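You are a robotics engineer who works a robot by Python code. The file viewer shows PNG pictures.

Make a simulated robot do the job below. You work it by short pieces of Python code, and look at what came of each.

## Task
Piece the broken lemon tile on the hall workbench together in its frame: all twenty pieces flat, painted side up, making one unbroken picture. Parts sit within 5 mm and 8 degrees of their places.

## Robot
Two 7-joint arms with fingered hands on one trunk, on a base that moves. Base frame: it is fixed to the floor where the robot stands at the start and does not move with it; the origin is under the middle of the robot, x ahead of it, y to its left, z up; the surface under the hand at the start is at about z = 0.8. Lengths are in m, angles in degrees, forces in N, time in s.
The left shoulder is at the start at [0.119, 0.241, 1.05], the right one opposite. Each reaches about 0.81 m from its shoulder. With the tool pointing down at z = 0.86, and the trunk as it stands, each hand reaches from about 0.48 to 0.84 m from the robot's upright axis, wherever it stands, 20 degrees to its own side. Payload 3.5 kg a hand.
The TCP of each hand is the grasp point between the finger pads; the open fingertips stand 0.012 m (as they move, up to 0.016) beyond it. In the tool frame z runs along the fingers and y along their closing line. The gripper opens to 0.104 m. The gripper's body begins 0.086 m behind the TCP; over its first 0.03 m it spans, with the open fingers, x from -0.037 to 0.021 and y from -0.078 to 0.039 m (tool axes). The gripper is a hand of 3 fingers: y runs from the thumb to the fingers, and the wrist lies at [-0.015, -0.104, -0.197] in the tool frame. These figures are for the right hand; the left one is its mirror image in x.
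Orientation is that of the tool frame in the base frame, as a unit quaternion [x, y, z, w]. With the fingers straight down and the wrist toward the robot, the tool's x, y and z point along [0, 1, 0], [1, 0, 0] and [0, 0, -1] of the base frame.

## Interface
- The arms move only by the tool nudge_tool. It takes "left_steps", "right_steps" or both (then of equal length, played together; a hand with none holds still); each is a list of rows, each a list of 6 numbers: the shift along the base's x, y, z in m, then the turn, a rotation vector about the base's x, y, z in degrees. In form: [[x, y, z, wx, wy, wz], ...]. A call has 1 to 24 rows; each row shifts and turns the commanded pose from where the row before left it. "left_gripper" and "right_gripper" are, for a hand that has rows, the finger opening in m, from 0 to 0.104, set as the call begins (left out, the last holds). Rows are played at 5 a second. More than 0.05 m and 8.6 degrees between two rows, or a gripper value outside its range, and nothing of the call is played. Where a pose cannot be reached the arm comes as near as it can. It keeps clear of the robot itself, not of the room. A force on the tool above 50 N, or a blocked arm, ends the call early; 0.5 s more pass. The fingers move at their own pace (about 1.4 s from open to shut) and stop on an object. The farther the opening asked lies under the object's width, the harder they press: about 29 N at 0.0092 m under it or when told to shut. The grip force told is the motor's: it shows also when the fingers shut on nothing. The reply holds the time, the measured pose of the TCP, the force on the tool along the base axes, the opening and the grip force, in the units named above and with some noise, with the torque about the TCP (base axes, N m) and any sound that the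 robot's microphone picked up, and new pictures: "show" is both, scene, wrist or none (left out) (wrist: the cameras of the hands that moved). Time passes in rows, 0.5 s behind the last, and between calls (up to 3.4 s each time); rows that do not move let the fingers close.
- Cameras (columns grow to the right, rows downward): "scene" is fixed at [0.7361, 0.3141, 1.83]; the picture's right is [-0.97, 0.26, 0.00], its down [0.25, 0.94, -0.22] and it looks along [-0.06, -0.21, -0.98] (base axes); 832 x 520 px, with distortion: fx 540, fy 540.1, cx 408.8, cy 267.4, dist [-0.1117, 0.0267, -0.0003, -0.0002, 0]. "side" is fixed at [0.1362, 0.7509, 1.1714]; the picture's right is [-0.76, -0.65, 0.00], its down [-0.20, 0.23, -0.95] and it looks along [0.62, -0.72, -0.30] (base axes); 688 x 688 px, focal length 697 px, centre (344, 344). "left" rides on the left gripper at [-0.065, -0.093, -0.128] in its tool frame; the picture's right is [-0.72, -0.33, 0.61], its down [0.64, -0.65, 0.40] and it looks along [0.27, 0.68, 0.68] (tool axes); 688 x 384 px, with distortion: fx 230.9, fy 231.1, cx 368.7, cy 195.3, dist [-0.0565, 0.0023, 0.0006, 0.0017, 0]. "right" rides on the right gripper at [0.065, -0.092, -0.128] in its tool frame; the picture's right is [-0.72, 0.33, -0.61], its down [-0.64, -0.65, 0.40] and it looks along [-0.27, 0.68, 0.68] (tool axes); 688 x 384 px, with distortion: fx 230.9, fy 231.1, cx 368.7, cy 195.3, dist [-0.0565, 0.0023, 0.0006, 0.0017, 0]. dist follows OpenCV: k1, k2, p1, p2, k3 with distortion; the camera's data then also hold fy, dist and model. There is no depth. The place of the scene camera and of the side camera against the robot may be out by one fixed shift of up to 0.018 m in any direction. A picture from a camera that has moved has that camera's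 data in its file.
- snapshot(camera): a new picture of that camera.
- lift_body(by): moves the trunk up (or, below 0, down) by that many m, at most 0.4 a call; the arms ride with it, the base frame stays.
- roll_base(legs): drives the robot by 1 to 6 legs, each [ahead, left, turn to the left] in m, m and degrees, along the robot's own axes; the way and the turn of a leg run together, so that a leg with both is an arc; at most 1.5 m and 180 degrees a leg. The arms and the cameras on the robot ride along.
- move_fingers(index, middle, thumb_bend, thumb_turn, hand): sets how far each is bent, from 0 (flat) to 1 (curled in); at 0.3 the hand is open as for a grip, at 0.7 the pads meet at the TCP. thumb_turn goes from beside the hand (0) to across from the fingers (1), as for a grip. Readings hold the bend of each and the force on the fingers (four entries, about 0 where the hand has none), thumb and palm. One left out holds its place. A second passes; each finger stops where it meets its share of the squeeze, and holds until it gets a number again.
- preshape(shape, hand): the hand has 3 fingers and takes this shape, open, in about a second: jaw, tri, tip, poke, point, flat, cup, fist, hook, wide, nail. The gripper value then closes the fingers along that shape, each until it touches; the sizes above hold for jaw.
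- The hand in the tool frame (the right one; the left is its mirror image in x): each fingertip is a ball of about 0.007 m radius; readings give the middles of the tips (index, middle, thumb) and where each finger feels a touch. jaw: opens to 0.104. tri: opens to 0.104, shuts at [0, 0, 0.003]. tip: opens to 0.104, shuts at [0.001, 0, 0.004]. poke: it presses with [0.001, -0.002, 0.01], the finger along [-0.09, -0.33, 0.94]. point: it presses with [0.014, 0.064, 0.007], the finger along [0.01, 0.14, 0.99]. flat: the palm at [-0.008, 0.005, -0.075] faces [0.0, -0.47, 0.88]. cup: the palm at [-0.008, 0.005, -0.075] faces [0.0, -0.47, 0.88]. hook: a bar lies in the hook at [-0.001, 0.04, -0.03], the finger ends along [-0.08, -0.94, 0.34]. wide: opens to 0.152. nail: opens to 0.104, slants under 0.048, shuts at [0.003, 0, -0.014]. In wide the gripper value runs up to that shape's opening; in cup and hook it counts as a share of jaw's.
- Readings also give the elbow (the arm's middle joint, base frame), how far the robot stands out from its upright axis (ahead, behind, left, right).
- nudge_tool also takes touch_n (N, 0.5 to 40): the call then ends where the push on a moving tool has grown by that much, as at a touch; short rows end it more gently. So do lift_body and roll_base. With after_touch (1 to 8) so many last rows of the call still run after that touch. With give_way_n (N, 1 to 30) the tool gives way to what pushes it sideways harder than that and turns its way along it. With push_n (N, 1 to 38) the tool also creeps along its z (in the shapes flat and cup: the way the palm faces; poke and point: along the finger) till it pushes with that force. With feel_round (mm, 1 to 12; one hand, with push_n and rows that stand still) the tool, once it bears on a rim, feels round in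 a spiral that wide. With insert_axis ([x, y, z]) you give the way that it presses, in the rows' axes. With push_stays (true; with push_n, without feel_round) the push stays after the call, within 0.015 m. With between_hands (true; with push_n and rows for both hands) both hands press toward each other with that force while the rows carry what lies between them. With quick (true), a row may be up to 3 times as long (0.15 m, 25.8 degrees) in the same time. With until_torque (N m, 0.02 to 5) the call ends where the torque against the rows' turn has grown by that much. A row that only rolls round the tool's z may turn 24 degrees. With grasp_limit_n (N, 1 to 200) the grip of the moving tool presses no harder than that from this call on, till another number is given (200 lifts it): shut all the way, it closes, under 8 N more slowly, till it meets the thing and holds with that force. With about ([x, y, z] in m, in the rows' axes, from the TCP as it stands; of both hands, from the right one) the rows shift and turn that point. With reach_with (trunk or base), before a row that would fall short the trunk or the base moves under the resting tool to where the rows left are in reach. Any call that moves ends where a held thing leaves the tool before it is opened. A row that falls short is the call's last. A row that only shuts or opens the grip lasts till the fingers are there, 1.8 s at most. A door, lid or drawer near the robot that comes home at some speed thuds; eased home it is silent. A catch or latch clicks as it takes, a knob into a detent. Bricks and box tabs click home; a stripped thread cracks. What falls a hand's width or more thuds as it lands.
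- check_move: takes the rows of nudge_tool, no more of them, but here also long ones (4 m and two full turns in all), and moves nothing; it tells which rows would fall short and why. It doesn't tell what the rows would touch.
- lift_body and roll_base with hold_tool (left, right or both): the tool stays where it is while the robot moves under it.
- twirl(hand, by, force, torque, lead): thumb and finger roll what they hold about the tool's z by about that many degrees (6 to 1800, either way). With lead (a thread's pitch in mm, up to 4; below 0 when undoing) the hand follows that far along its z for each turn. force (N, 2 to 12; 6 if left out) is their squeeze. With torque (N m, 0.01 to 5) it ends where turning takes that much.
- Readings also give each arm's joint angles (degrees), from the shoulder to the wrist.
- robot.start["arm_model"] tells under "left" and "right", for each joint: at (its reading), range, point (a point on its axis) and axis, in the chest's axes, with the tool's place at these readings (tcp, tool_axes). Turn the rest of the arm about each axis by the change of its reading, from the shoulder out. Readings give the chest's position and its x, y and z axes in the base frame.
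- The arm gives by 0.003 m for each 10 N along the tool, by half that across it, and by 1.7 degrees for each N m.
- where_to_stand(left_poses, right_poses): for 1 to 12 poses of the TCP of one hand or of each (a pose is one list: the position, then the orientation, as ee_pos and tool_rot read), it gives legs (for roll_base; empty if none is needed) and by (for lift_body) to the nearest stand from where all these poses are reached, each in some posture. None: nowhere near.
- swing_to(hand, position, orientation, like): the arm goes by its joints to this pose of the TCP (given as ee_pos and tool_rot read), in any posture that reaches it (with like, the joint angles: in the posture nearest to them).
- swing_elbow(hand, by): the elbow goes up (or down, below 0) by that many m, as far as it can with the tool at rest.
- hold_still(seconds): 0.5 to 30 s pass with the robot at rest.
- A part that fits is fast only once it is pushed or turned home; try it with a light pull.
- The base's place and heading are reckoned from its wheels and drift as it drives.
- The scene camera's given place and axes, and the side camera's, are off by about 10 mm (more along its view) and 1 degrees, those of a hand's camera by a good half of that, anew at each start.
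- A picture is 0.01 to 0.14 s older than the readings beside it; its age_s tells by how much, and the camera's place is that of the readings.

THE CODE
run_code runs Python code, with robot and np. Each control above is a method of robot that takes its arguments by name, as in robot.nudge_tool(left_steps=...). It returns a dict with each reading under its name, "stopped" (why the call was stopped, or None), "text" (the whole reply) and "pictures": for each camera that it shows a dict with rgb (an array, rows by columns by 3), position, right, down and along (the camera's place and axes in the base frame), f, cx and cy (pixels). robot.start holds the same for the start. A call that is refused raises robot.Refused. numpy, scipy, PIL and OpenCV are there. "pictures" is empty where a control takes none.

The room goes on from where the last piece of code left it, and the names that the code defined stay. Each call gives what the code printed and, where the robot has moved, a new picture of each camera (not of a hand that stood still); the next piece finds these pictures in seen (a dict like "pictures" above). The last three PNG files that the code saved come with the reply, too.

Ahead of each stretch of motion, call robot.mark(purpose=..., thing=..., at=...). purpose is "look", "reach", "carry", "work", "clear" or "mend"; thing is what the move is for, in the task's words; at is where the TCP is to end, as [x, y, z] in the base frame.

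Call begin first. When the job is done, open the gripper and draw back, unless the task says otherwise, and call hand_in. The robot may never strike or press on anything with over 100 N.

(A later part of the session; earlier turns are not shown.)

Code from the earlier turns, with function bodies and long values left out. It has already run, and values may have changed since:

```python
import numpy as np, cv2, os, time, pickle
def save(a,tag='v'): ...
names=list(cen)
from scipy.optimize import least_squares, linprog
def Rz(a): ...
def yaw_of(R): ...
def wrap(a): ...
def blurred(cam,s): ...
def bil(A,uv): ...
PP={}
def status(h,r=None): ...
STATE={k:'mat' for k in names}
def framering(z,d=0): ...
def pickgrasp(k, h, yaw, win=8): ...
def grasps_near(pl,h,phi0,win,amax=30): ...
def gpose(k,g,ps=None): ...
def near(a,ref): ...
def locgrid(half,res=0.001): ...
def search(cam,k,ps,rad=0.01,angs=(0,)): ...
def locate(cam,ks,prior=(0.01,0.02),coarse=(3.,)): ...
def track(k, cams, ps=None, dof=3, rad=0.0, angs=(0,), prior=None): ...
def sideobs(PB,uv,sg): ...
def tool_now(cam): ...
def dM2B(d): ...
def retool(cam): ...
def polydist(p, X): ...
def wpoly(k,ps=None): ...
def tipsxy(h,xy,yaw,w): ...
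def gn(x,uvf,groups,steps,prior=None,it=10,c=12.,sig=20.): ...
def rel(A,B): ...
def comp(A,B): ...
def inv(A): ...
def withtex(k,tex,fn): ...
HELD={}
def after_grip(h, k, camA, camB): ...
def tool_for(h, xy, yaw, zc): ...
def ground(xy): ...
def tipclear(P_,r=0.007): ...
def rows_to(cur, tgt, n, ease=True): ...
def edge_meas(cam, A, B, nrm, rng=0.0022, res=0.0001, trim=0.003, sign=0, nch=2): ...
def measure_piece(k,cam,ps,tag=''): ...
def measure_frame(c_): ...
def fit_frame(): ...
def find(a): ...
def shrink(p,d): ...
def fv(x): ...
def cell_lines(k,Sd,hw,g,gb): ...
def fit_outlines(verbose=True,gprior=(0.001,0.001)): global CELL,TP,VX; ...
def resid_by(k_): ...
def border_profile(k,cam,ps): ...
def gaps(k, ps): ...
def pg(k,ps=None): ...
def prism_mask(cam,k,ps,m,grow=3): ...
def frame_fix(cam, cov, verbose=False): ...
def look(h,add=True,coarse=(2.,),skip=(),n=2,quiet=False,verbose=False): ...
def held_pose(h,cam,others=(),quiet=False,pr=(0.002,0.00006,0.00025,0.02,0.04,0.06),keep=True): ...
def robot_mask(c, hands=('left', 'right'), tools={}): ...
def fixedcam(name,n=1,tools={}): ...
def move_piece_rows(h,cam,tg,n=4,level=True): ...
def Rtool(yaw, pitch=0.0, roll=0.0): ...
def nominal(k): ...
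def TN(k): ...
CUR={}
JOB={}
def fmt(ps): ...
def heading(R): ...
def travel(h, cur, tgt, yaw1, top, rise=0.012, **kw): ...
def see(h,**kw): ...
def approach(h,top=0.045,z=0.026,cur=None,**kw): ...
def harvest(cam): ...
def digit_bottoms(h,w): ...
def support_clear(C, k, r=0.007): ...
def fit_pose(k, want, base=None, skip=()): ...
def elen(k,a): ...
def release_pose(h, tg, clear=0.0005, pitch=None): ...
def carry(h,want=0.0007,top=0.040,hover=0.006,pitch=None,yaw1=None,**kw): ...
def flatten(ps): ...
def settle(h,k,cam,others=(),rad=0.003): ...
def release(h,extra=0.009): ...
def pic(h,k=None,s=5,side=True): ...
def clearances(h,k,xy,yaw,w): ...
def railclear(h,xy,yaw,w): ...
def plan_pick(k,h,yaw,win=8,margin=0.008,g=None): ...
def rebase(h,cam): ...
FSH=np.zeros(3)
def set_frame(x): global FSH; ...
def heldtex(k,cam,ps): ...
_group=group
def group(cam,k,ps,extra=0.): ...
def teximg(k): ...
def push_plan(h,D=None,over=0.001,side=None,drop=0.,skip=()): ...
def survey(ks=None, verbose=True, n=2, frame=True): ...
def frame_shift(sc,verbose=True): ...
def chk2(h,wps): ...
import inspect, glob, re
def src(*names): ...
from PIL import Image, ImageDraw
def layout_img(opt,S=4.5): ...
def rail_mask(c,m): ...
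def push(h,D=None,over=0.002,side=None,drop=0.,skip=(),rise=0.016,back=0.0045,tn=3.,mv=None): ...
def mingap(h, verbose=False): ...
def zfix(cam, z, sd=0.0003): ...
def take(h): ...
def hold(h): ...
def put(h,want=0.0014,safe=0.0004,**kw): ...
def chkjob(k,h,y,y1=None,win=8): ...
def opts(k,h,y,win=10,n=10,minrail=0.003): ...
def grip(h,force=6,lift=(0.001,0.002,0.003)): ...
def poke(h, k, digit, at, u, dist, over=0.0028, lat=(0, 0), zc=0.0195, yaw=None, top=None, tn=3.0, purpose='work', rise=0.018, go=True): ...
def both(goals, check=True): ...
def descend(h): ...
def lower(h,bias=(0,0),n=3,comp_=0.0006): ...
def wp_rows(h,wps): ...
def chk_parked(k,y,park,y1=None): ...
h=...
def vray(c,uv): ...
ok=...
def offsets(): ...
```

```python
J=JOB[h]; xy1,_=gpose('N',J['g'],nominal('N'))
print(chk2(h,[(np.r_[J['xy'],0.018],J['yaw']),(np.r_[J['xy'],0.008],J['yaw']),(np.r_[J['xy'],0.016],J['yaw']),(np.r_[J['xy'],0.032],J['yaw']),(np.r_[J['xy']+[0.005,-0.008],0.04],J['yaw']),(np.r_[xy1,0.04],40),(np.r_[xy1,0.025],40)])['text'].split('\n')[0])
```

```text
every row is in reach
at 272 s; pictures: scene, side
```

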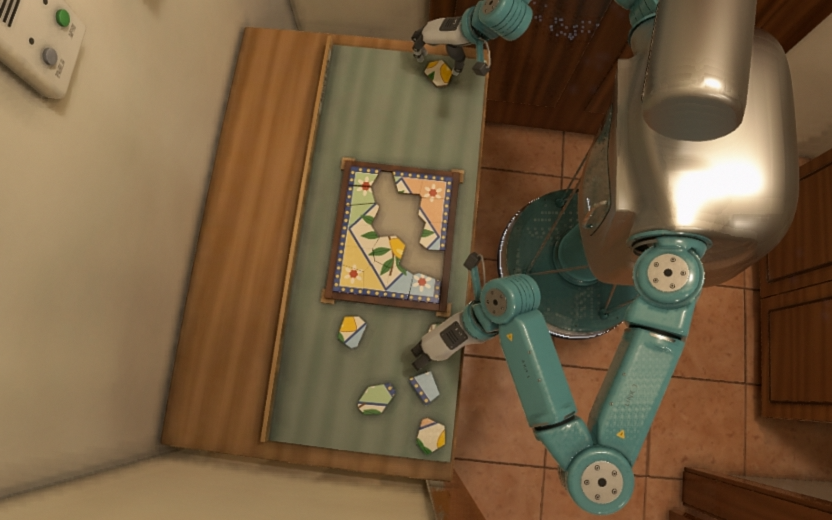

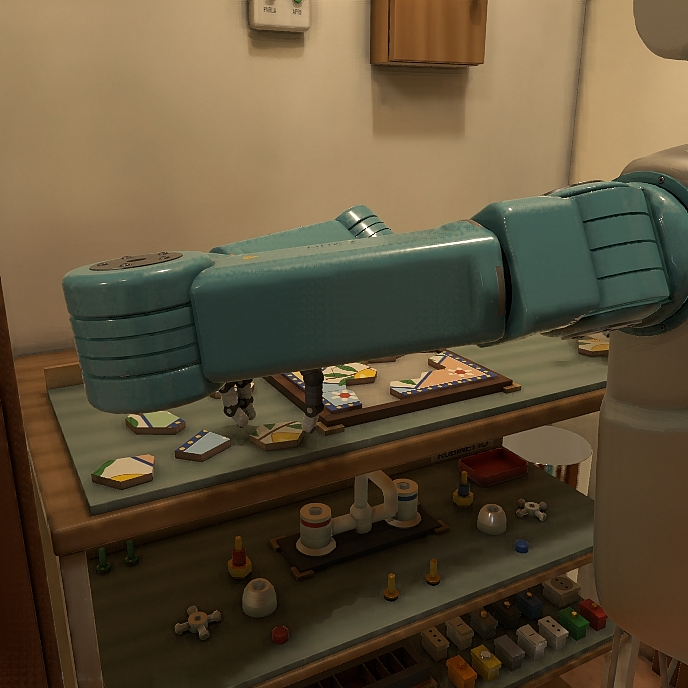

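```python
want={'I':0.0052,'*':0.0019}; pg('N',fit_pose('N',want))
ok=take(h)
if ok: ok=put(h,want=want,yaw1=40,hover=0.0075,safe=0.0006)
pic(h,side=False); status(h)
if ok: push_plan(h,over=0.003)
```

```text
gaps N {'G': [1.56, 1.9], 'A': [1.97, 1.52], 'I': [5.26, 5.47]}
  >> left joints allow a turn about the tool's z of: [0.0, -60.0] / a touch in row 10; it went on from row 11
 look left tcp [-106.38  200.2     9.91] sd [0.11 0.1  0.17] yaw 41.72 tilt [0.  0.1] vs pred [-0.6  0.8 -0.3] CJNAFMLQ fr 0
  down: off [0.4 0.6] ff [0.1, 0.3, 0.0, 0.1, 0.1] touch None
  >> left joints allow a turn about the tool's z of: [0.0, -60.0]
  grip w 49.2 ff [3.8, 1.9, 0.0, 0.0, 5.8] touch [[-0.0063, 0.0265, 0.0041], [0.0112, 0.0271, 0.004], [0.0018, -0.0267, 0.0027]]
 look left tcp [-107.5   199.96   14.75] sd [0.13 0.11 0.2 ] yaw 41.73 tilt [0.  0.1] vs pred [-0.1 -0.  -0.6] CJAFKMLQ fr 0
 held N xyz [-107.83  198.21   13.86] yaw -0.27 tilt [ 0.3 -0.5] slip [ 0.04  0.01 -0.02] [-0.16  0.56  0.46] ncc [0.99]
  piece in tool [-1.1 -1.4  0.9]
  hold ok tilt 0.5
  gaps N {'G': [1.56, 1.9], 'A': [1.97, 1.52], 'I': [5.26, 5.47]}
  release at xyz [ 15.18 -22.89  25.98] yaw -2.89 tilt [-3.9 -3.1] pitch 5.0 digit clearance [0.6 0.5 4.3] end yaw 40
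  >> left joints allow a turn about the tool's z of: [260.0, -60.0]
  w 48.8 ff [3.8, 1.9, 0.0, 0.0, 5.7] touch [[-0.0062, 0.0257, 0.0046], [0.0106, 0.0278, 0.004], [0.0011, -0.0273, 0.0036]]
 look left tcp [ 17.04 -21.16  36.15] sd [0.08 0.07 0.1 ] yaw 39.38 tilt [3.9 2.5] vs pred [-1.   0.5  1. ] RHSGDI fr 2
 held N xyz [ 16.69 -22.84  35.07] yaw -2.88 tilt [-3.7 -2.2] slip [ 0.02 -0.01  0.1 ] [ 0.41 -0.59  0.23] ncc [0.95]
  gaps N {'G': [-0.11, 0.21], 'A': [2.12, 1.67], 'I': [3.68, 3.89]}
  >> left joints allow a turn about the tool's z of: [260.0, -60.0]
 look left tcp [ 14.76 -22.02  26.07] sd [0.07 0.07 0.1 ] yaw 39.29 tilt [3.9 2.9] vs pred [-0.8  0.8 -0.4] RHSGDI fr 2
  lower cmd [-1.2 -0.2 -9.2] got [ -2.27  -0.86 -10.08] err [-0.48 -0.56 -0.88] F [0.2, -0.3, -0.7] ff [3.7, 2.0, 0.1, 0.0, 5.7]
 held N xyz [ 14.41 -23.69  24.96] yaw -2.97 tilt [-3.8 -2.6] slip [ 0.02 -0.01  0.12] [ 0.3  -0.69  0.23] ncc [0.98]
  gaps N {'G': [1.81, 2.2], 'A': [2.43, 2.02], 'I': [5.94, 6.2]}
  open edges {'G': np.float64(1.81), 'A': np.float64(2.02), 'I': np.float64(5.94)}
  >> left joints allow a turn about the tool's z of: [260.0, -60.0]
 look left tcp [ 14.75 -21.87  26.29] sd [0.07 0.07 0.09] yaw 39.31 tilt [3.9 2.9] vs pred [-0.8  0.9 -0.5] RHSGDI fr 2
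  lies N xyz [ 14.21 -21.96  17.1 ] yaw -2.78 tilt [0. 0.] ncc [0.93] | free xyz [ 14.21 -22.06  17.1 ] yaw -3.05 tilt [-0.6  0.5] [0.93]
  gaps N {'G': [2.79, 3.04], 'A': [0.89, 0.38], 'I': [5.5, 5.65]}
  drift [-0.52  1.51  0.  ] ff [0.1, 0.1, 0.0, 0.0, 0.1]
 left t281.6 pM [ 14.6 -22.7  27. ] yaw 39.4 F [0.3, 1.5, 1.0] w 0.0568 grip 0.0 ff [0.1, 0.1, 0.0, 0.0, 0.1] q [110, 23, -102, 110, 56, -103, 125] elb [-0.14  0.18  0.27]
  push with thumb gap to it [4.4] tip z [25.4 25.2 20.3] need [4.44 2.22] move [7.2 3.6]
at 282 s; pictures: scene, left, side, v_100.png
```

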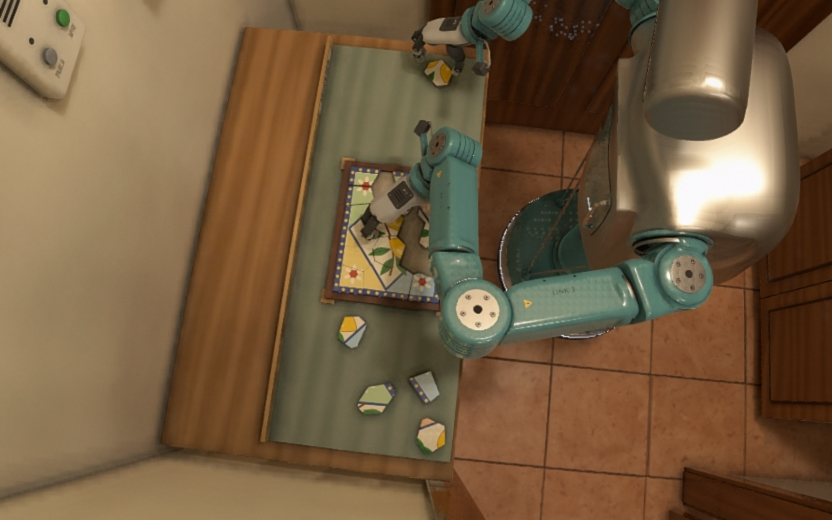

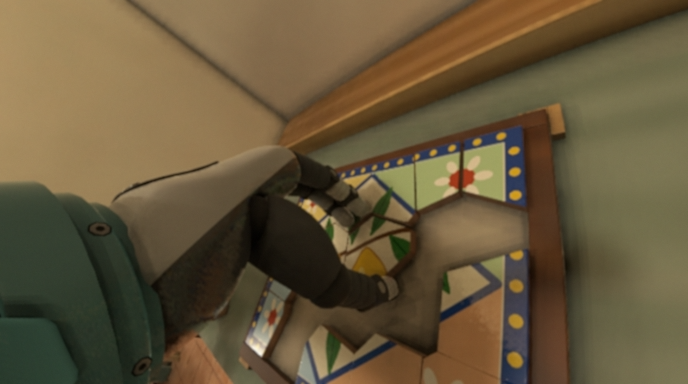

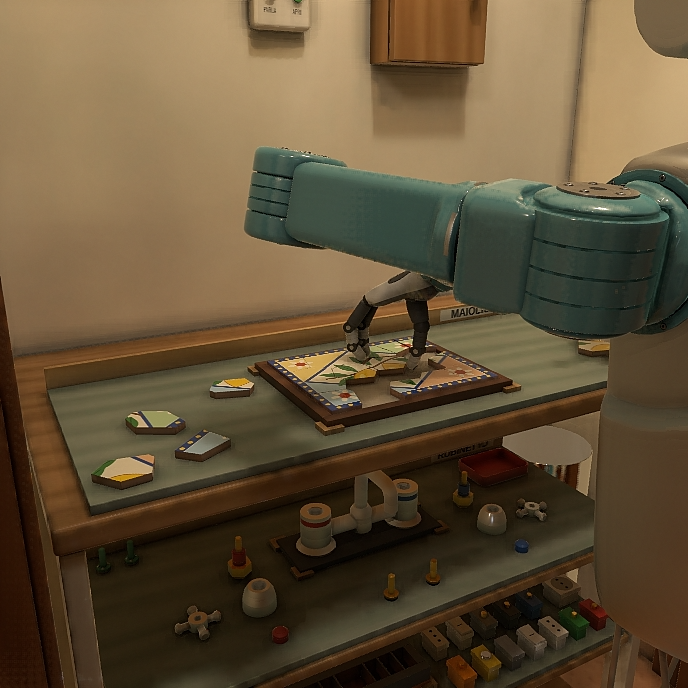

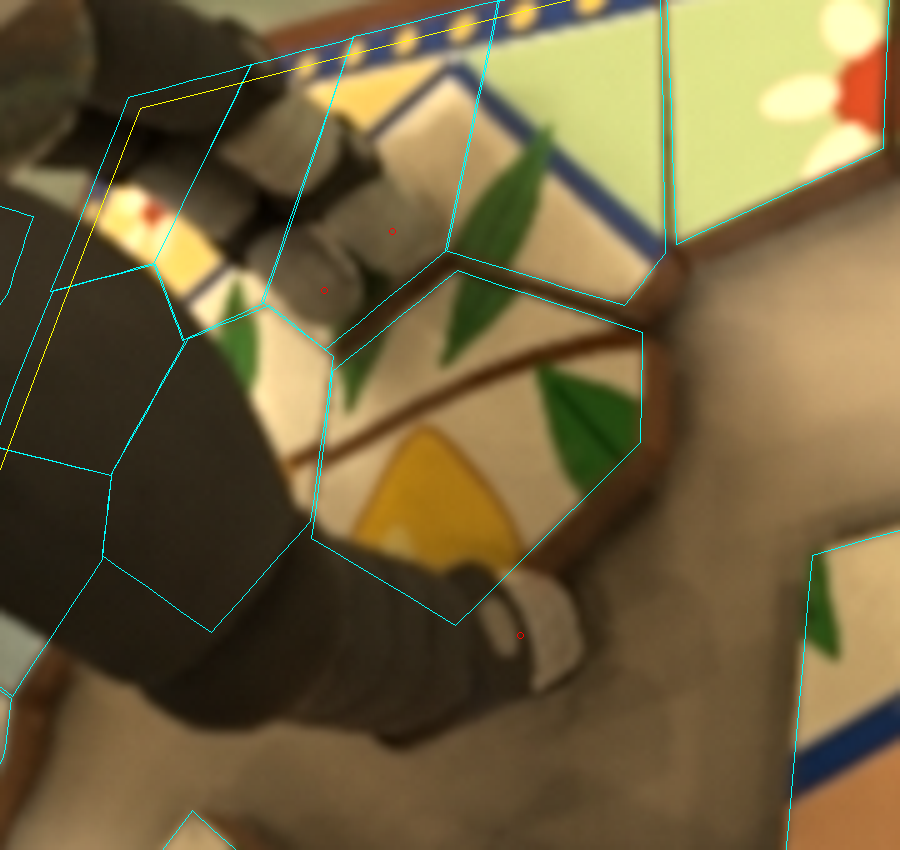

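```python
cam=push(h,over=0.003,tn=3.,mv=(0.0072,0.0040),drop=-0.0005); STATE['N']='set'; status(h); pic(h,side=False); chkjob('Q',h,-27)
```

```text
push with thumb gap to it [4.7] tip z [25.4 25.2 20.3] need [4.44 2.22] move [7.2 3.6]
  >> left joints allow a turn about the tool's z of: [260.0, -70.0]
 look left tcp [ 21.99 -18.41  41.96] sd [0.09 0.09 0.18] yaw 39.36 tilt [3.9 2.9] vs pred [-1.7  0.4  0.1] RHSGI fr 0
  lies N xyz [ 18.67 -19.49  17.1 ] yaw -2.22 tilt [0. 0.] ncc [0.94] | free xyz [ 18.66 -19.57  17.09] yaw -2.46 tilt [-0.9  0.4] [0.94]
  gaps N {'G': [-0.63, -0.79], 'A': [-0.48, -1.28], 'I': [0.65, 0.51]}
  ff [0.1, 0.0, 0.0, 0.0, 0.1]
 left t284.4 pM [ 21.9 -18.5  43.7] yaw 39.4 F [0.0, -0.4, -0.9] w 0.0576 grip 0.1 ff [0.1, 0.0, 0.0, 0.0, 0.1] q [112, 23, -102, 109, 58, -102, 123] elb [-0.14  0.19  0.28]
pick Q left xy [ -2.4 316.2] yaw -27.0 w 45.6 sc 4 ang (-2, -2, 2) e 2 mg 7 dy 0.5 clear own [3.7 3.1 4. ] others [61.7 74.3 50. ] rail 123
   -> 24 every row is in reach
at 284 s; pictures: scene, left, side, v_101.png
```

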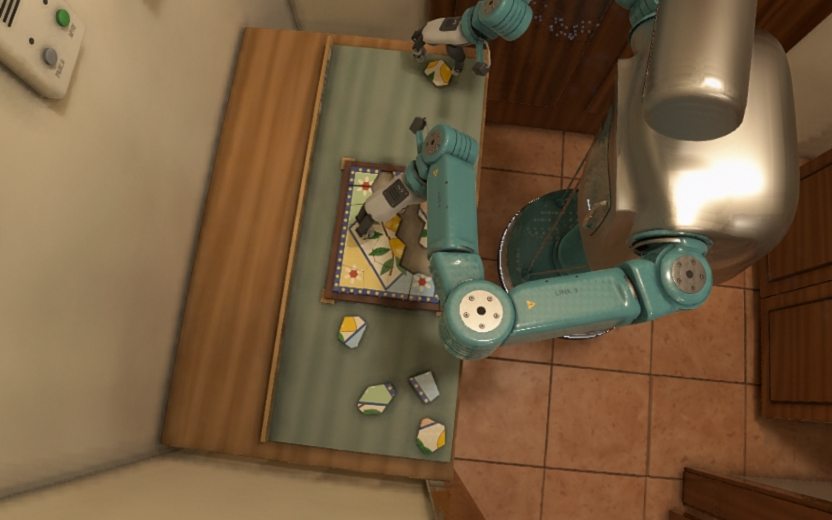

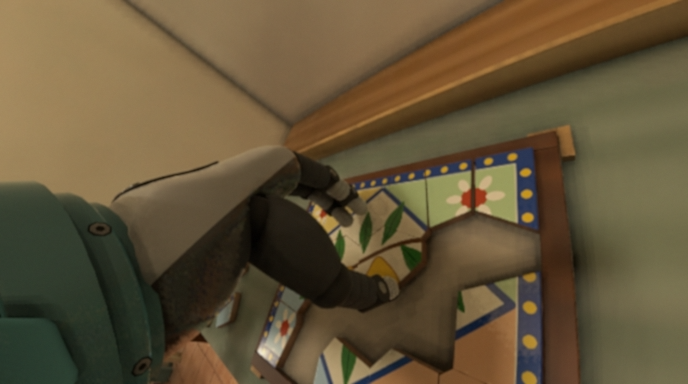

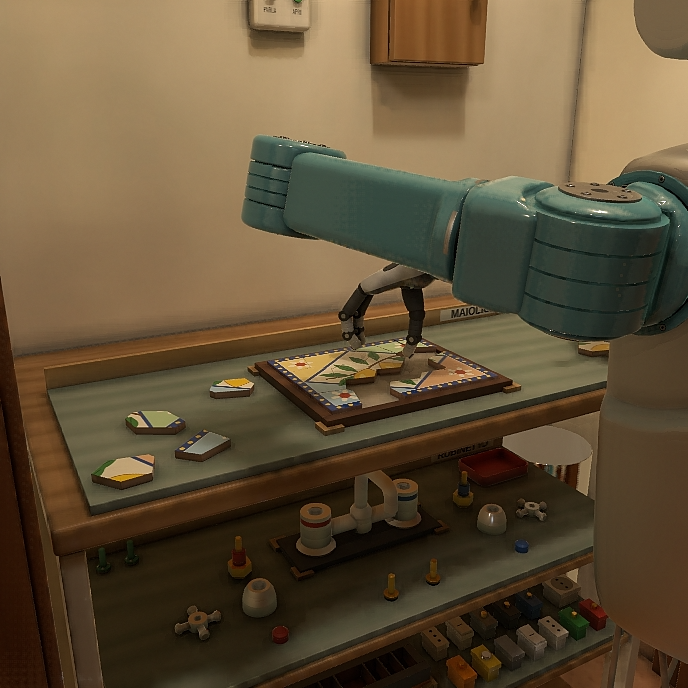

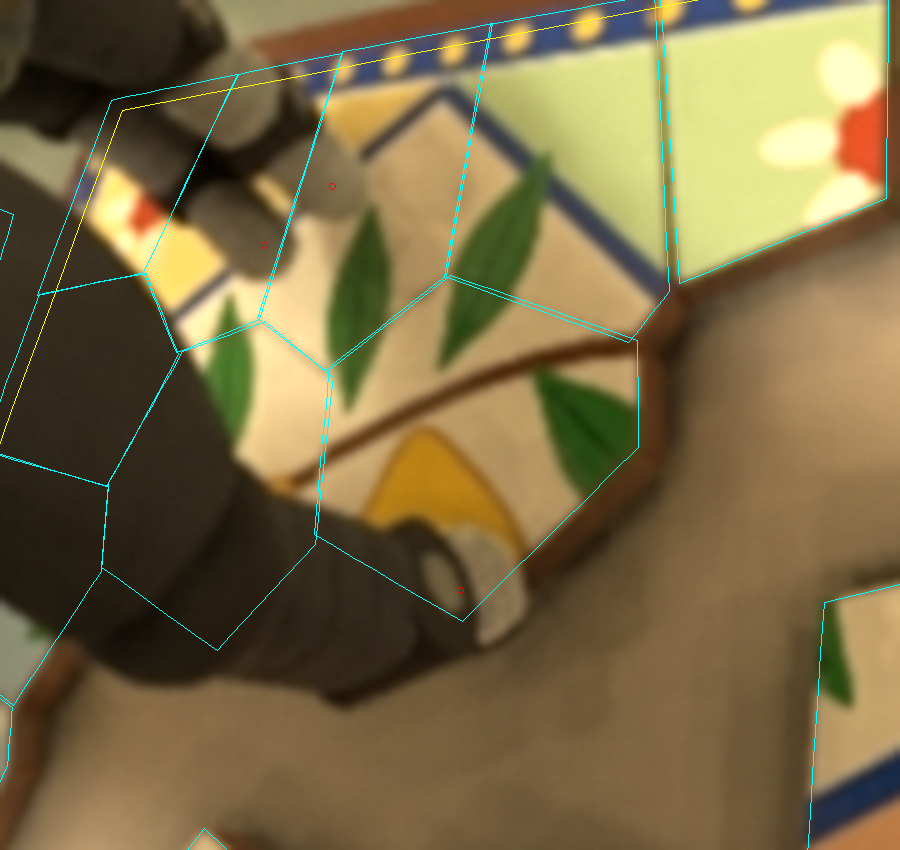

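```python
J=plan_pick('Q',h,-27); cam=approach(h); status(h); sc=survey(frame=False,n=3); offsets(); pg('N')
code='''
def maximin(k,extra={},xmax=0.0035):
    # pose with the largest least gap
    base=nominal(k)
    def ps_(x): return Rz(x[2]/0.025)@base[0],base[1]+[x[0],x[1],0]
    def G_(x): G=gaps(k,ps_(x)); return np.concatenate([v-extra.get(a,0) for a,v in G.items()])
    g0=G_(np.zeros(3)); Jm=np.array([(G_(np.eye(3)[i]*1e-4)-g0)/1e-4 for i in range(3)]).T
    o=linprog([0,0,0,-1],A_ub=np.c_[-Jm,np.ones(len(g0))],b_ub=g0,bounds=[(-xmax,xmax)]*2+[(-0.0012,0.0012),(None,None)])
    return ps_(o.x[:3]),o.x[3],o.x[:3]
'''
open('lib21.py','a').write(code); exec(code)
ps,m,x=maximin('Q'); print('Q',m*1e3,x*1e3); pg('Q',ps); pg('Q',fit_pose('Q',0.0016)); pic(h,side=False)
```

```text
pick Q left xy [ -2.4 316.2] yaw -27.0 w 45.6 sc 4 ang (-2, -2, 2) e 2 mg 7 dy 0.5 clear own [3.7 3.1 4. ] others [61.7 74.3 50. ] rail 123
  >> left joints allow a turn about the tool's z of: [100.0, -200.0]
 look left tcp [  0.43 316.03  26.76] sd [0.15 0.11 0.22] yaw -27.11 tilt [0.  0.2] vs pred [ 0.1  1.2 -0.6] PQCLJFMK fr 0
  piece off by [-0.09  0.02  0.  ] [0.89] hand off by [ 2.8 -0.2]
 left t287.3 pM [ -1.7 314.9  28.3] yaw -26.9 F [1.2, 0.2, 0.6] w 0.0535 grip 0.0 ff [0.1, 0.0, 0.0, 0.1, 0.0] q [115, 84, -105, 93, 104, -49, -23] elb [-0.37  0.39  0.26]
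 survey A(0.21 0.23 0.51|0.98) C(-0.02 0.01 -0.03|0.95) D(-0.00 -0.00 0.01|0.97) E(-0.00 -0.00 0.01|0.96) F(0.00 -0.00 0.00|0.97) G(0.64 -0.14 -0.32|0.98) H(-0.01 0.00 0.00|0.95) I(0.00 -0.00 0.02|0.95) J(-0.00 -0.00 -0.00|0.96) K(0.01 -0.00 0.01|0.96) M(0.00 -0.00 -0.01|0.98) N(0.24 -0.02 -0.17|0.96) O(-0.00 -0.00 0.02|0.97) R(-0.00 -0.00 -0.01|0.97) S(-0.02 0.02 0.01|0.97)
A(1.0,0.8,-1.6°) C(1.4,1.1,0.1°) D(-0.1,-1.5,1.1°) E(-0.2,-0.8,0.8°) F(1.4,0.2,-0.9°) G(0.6,2.6,-1.1°) H(0.7,-0.8,-0.4°) I(0.8,2.0,-0.9°) J(1.9,0.6,-1.3°) K(0.9,1.1,-0.4°) M(1.0,0.7,-0.2°) N(1.0,1.9,-0.8°) O(-0.8,-0.6,0.1°) R(-1.5,-0.5,-0.2°) S(0.6,1.9,-0.0°) 
  gaps N {'G': [-0.2, -0.47], 'A': [-0.4, -0.84], 'I': [0.41, 0.36]}
Q 1.429965321521564 [ 0.47551663  0.65742238 -0.05017129]
  gaps Q {'G': [2.74, 2.56], 'S': [1.43, 1.47], 'H': [1.6, 1.43], 'right': [1.43, 1.47], 'R': [2.28, 2.25], 'N': [1.62, 1.43]}
  gaps Q {'G': [2.71, 2.58], 'S': [1.48, 1.71], 'H': [1.79, 1.84], 'right': [1.45, 1.61], 'R': [1.92, 2.15], 'N': [1.47, 1.37]}
at 287 s; pictures: scene, left, side, v_102.png
```

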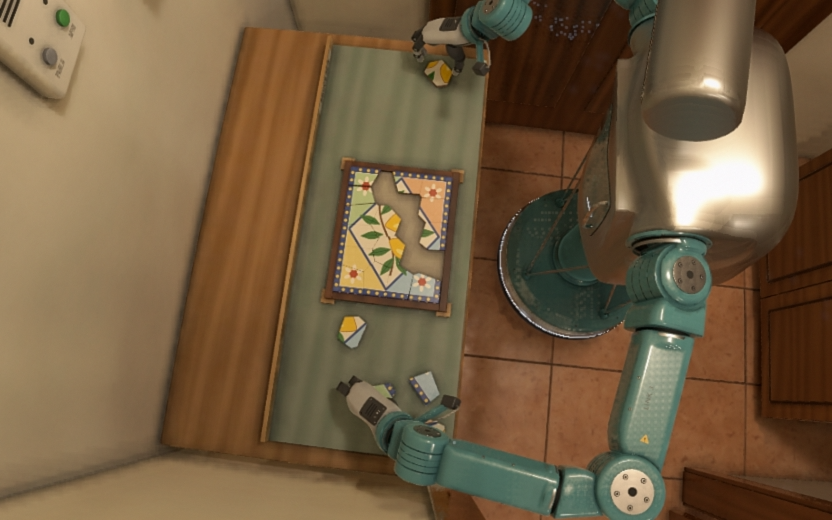

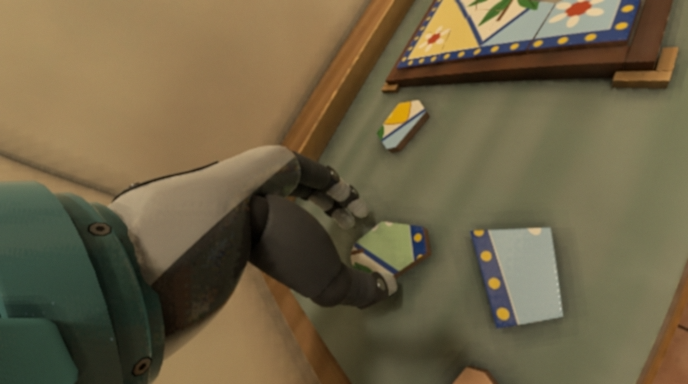

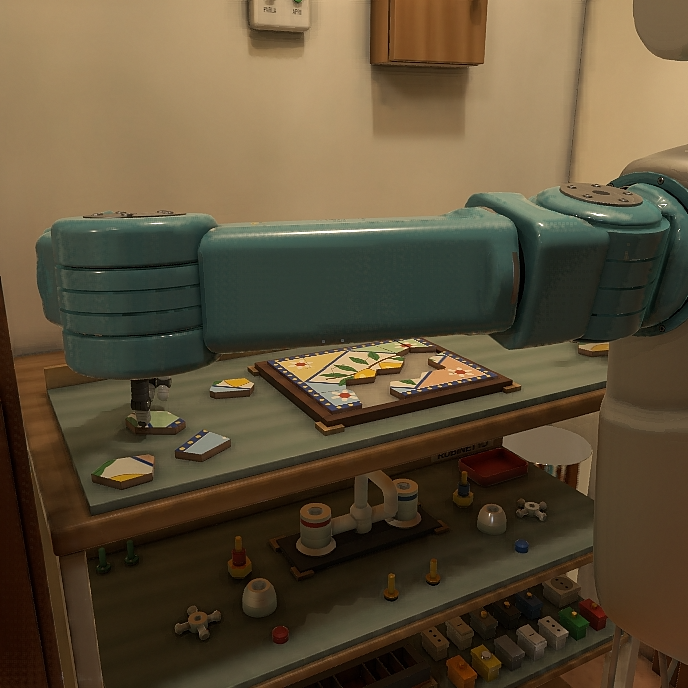

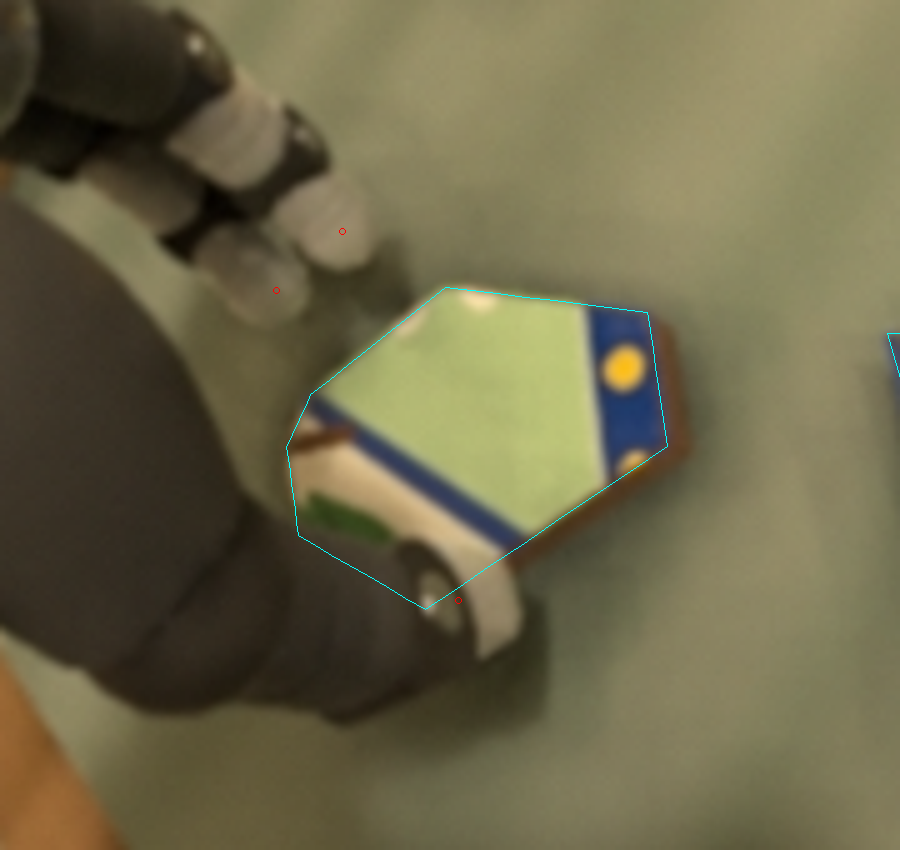

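```python
want={'right':0.0018,'N':0.0012,'G':0.0026,'*':0.0018}; pg('Q',fit_pose('Q',want))
ok=take(h)
if ok: ok=put(h,want=want,yaw1=24,hover=0.006,safe=0.0009,pitch=0)
pic(h,side=True); status(h)
```

```text
gaps Q {'G': [2.78, 2.61], 'S': [1.71, 1.78], 'H': [2.06, 1.92], 'right': [1.63, 1.69], 'R': [1.94, 1.95], 'N': [1.34, 1.16]}
  >> left joints allow a turn about the tool's z of: [130.0, -190.0] / a touch in row 9; it went on from row 11
 look left tcp [ -4.42 317.48  10.24] sd [0.19 0.13 0.24] yaw -27.06 tilt [0.  0.2] vs pred [ 0.1  0.7 -0.1] PQLJFMK fr 0
  down: off [-2.   1.3] ff [0.0, 0.2, 0.0, 0.0, 0.0] touch None
  >> left joints allow a turn about the tool's z of: [130.0, -190.0]
  grip w 40.2 ff [3.1, 1.8, 0.0, 0.0, 4.9] touch [[-0.0056, 0.0226, 0.0043], [0.0108, 0.0225, 0.0032], [0.0002, -0.0231, 0.0026]]
 look left tcp [ -3.43 316.33  15.35] sd [0.18 0.16 0.26] yaw -27.08 tilt [0.1 0.2] vs pred [0.9 0.3 0.3] PCLJFMK fr 0
 held Q xyz [ -5.7  314.52  13.8 ] yaw -47.27 tilt [-0.5 -0.3] slip [ 0.16 -2.88  0.32] [-0.29  0.45 -2.14] ncc [0.99]
  piece in tool [-2.7 -1.2  1.5]
  hold ok tilt 0.5
  gaps Q {'G': [2.78, 2.61], 'S': [1.71, 1.78], 'H': [2.06, 1.92], 'right': [1.63, 1.69], 'R': [1.94, 1.95], 'N': [1.34, 1.16]}
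  release at xyz [ 29.89 -88.86  28.32] yaw 1.20 tilt [0. 0.] pitch 0.0 digit clearance [0.6 0.5 0.9] end yaw 24
  >> left joints allow a turn about the tool's z of: [190.0, -110.0]
  w 40.7 ff [3.7, 2.0, 0.0, 0.0, 5.6] touch [[-0.0063, 0.0217, 0.0038], [0.0117, 0.0228, 0.0041], [0.0004, -0.0237, 0.003]]
 look left tcp [ 29.44 -85.35  35.07] sd [0.12 0.13 0.22] yaw 21.13 tilt [ 0.1 -0.5] vs pred [-0.2  1.   0.8] RHJC fr 0
 held Q xyz [ 29.12 -87.86  33.55] yaw -0.25 tilt [-0.6 -0.6] slip [ 0.44 -0.    0.  ] [-0.55  0.64  1.19] ncc [0.98]
  gaps Q {'G': [1.89, 1.98], 'S': [1.38, 2.28], 'H': [2.87, 3.72], 'right': [2.44, 3.02], 'R': [0.92, 2.1], 'N': [0.04, 0.28]}
  >> left joints allow a turn about the tool's z of: [190.0, -110.0]
 look left tcp [ 29.36 -85.59  31.62] sd [0.21 0.16 0.27] yaw 22.92 tilt [-0.7 -1.1] vs pred [-1.6  0.3 -0.8] HJC fr 0
  lower cmd [ 0.36 -0.49 -4.83] got [-0.08 -0.24 -3.46] err [-0.79  0.74  1.38] F [0.4, 0.1, -1.3] ff [3.7, 1.7, 0.0, 0.0, 5.4]
 held Q xyz [ 29.34 -88.7   30.12] yaw 2.75 tilt [ 0.1 -0.3] slip [-0.18 -0.01  0.02] [-0.78  0.78 -0.01] ncc [0.98]
  gaps Q {'G': [3.41, 2.96], 'S': [2.81, 1.99], 'H': [2.92, 1.72], 'right': [2.1, 1.61], 'R': [2.3, 1.07], 'N': [1.22, 0.6]}
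  open edges {'G': np.float64(2.96), 'S': np.float64(1.99), 'H': np.float64(1.72), 'right': np.float64(1.61), 'R': np.float64(1.07), 'N': np.float64(0.6)}
NOT RELEASED
 left t296.1 pM [ 28.3 -85.6  31.1] yaw 23.0 F [0.4, 0.1, -1.3] w 0.0407 grip 5.9 ff [3.7, 1.7, 0.0, 0.0, 5.4] q [109, 19, -98, 103, 57, -92, 108] elb [-0.13  0.16  0.27]
at 296 s; pictures: scene, left, side, v_103.png
```

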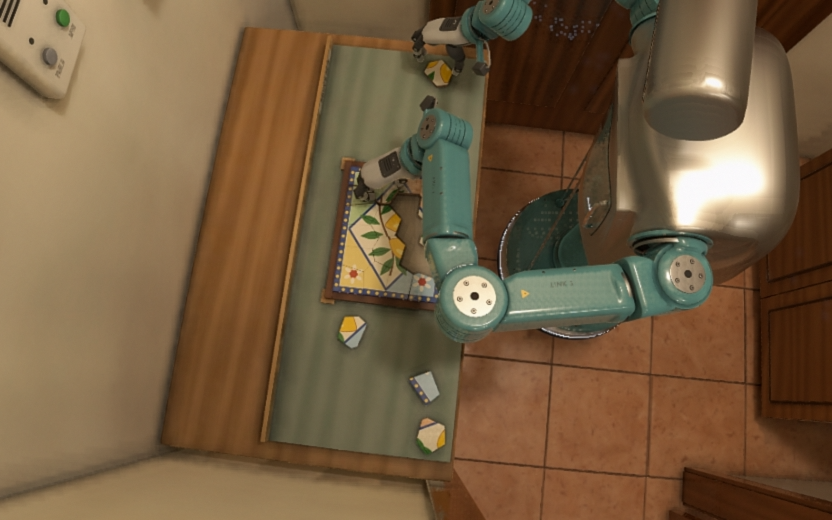

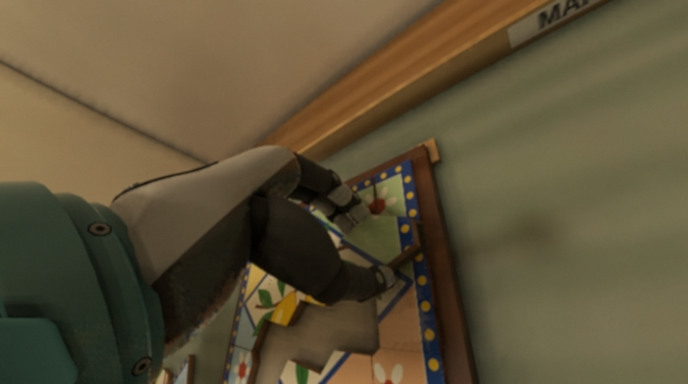

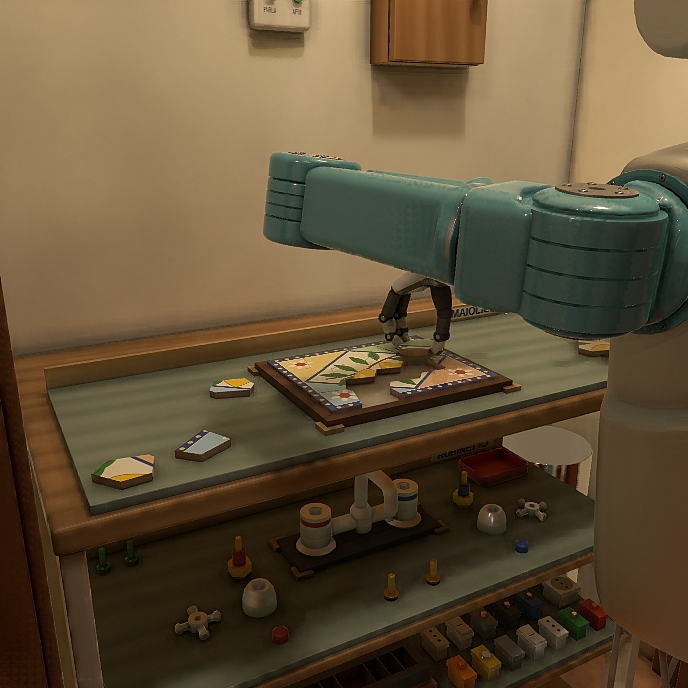

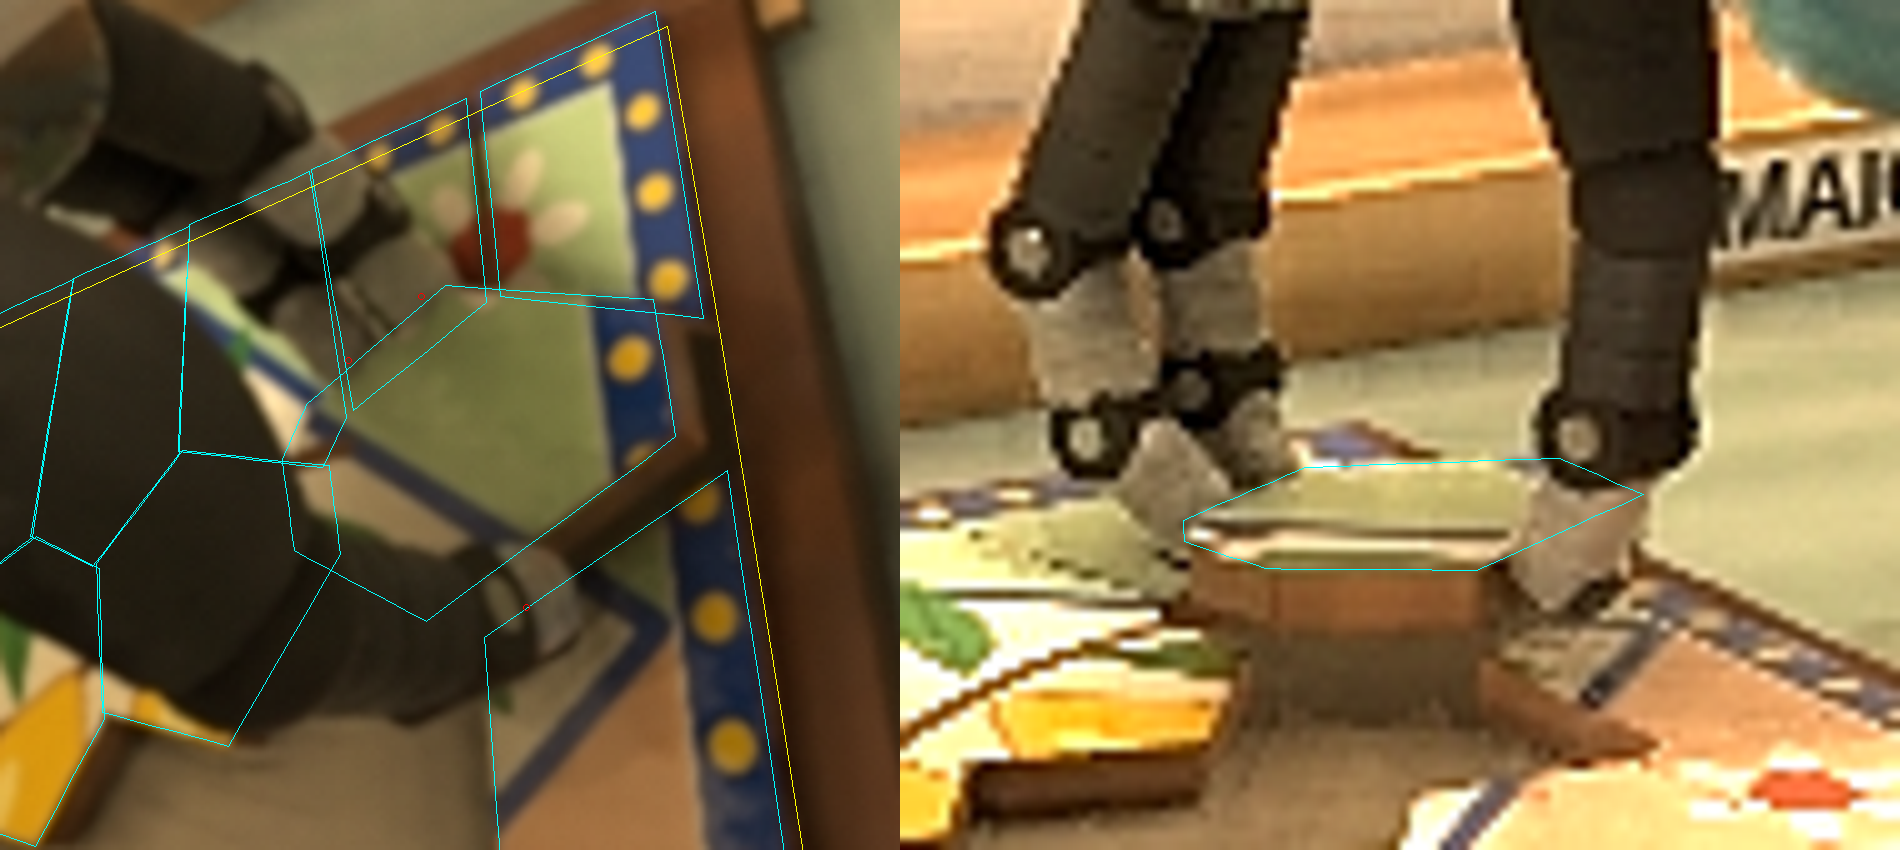

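```python
def texcmp(h,T=None,s=9):
    H=HELD[h]; cam=CUR[h]; X=H['tex']['X']; out=[]
    ij=np.round(X[:,:2]/0.001).astype(int)+48
    def im(v):
        a=np.zeros((97,97,3),np.float32); a[ij[:,0],ij[:,1]]=v; return a
    ref=im(H['tex']['ref']); out=[ref]
    for T_ in ([H['T0'],H['T']] if T is None else T):
        R,p=comp(cam.tool,T_); out.append(im(bil(blurred(cam,0.75),cam.proj(X@R.T+p))[:,:3]))
    def norm(a):
        m=(ref.sum(2)>0).astype(np.float32); l=np.log(a+5); return (l-cv2.GaussianBlur(l*m[...,None],(0,0),4)/(cv2.GaussianBlur(m,(0,0),4)[...,None]+1e-6))*m[...,None]
    top=np.hstack([np.clip(a/a.max()*255,0,255) for a in out]); bot=np.hstack([np.clip(128+300*(norm(a)-norm(ref)),0,255) for a in out])
    a=np.vstack([top[10:87],bot[10:87]]).astype(np.uint8); save(np.array(Image.fromarray(a).resize((a.shape[1]*6,a.shape[0]*6),Image.BICUBIC)))
texcmp(h)
sd=fixedcam('side',3,{h:CUR[h].tool}); held_pose(h,CUR[h],[sd],keep=False)
for k in 'NRHSG':
    g=group(sd,k,PP[k])
    if g:
        ps,_,gg=track(k,[sd]); print(k,((ps[1]-PP[k][1])*1e3).round(2),round(gg[0]['ncc'],2))
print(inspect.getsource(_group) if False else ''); src('group_ok','locate','gn')
```

```text
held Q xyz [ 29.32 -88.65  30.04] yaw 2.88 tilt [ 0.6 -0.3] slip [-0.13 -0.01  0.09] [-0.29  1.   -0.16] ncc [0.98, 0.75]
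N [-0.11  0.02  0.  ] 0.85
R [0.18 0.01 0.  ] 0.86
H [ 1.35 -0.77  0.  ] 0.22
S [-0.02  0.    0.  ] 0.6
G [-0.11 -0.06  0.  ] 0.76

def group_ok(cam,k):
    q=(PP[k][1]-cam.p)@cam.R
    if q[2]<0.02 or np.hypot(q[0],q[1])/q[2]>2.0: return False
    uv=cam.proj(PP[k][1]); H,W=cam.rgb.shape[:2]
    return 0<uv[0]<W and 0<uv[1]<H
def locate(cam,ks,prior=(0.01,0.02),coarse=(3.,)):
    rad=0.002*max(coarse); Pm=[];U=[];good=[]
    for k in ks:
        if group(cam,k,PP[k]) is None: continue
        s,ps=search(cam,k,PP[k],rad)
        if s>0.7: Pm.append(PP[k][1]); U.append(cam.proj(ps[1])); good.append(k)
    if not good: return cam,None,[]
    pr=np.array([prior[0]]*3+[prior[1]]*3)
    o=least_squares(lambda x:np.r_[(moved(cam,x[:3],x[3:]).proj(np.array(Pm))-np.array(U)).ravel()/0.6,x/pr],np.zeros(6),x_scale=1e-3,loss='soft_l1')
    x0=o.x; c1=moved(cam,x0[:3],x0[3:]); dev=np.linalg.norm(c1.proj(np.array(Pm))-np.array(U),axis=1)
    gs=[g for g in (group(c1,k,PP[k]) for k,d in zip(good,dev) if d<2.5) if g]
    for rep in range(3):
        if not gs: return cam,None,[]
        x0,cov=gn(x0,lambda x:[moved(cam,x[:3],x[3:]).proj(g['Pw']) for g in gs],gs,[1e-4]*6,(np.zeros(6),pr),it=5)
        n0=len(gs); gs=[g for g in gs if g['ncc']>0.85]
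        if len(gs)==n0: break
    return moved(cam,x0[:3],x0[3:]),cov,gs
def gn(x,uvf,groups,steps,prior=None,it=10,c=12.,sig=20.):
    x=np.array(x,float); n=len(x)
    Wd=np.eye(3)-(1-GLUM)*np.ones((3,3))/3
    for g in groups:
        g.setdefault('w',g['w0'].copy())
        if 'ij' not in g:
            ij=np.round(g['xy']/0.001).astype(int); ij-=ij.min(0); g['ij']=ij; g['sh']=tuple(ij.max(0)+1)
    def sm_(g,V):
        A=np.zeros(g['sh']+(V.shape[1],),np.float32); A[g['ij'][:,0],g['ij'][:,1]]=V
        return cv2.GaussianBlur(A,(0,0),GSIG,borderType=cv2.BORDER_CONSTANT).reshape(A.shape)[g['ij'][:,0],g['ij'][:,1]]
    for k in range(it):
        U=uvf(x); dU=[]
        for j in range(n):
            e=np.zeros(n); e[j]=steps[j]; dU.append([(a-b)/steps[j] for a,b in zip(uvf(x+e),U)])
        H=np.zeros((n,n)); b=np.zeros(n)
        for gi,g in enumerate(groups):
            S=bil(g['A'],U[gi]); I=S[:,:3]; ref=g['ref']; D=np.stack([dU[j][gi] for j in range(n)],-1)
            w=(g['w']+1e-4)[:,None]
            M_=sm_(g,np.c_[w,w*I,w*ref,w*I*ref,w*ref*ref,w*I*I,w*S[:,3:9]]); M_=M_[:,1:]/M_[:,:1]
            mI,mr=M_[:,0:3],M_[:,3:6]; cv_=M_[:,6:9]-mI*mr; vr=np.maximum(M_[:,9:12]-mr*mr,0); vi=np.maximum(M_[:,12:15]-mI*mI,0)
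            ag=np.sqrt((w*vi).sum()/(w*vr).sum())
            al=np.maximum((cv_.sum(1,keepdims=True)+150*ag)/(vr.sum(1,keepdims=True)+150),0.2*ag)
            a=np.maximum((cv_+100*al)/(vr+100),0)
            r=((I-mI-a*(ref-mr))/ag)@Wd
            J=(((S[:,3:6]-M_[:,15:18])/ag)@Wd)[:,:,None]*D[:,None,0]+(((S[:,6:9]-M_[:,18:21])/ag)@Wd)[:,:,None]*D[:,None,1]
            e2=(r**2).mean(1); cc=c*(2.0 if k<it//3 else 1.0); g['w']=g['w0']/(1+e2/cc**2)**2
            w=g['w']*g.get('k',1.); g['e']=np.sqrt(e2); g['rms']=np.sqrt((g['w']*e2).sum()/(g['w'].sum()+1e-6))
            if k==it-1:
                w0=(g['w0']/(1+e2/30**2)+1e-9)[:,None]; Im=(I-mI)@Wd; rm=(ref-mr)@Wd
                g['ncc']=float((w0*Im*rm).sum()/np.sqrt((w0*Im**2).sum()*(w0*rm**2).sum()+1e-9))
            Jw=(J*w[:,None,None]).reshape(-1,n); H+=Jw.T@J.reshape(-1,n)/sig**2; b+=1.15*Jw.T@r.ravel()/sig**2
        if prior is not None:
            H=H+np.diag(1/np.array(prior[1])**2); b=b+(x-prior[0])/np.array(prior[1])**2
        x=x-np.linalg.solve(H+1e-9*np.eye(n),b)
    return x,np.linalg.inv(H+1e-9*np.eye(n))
at 296 s; pictures: v_104.png
```

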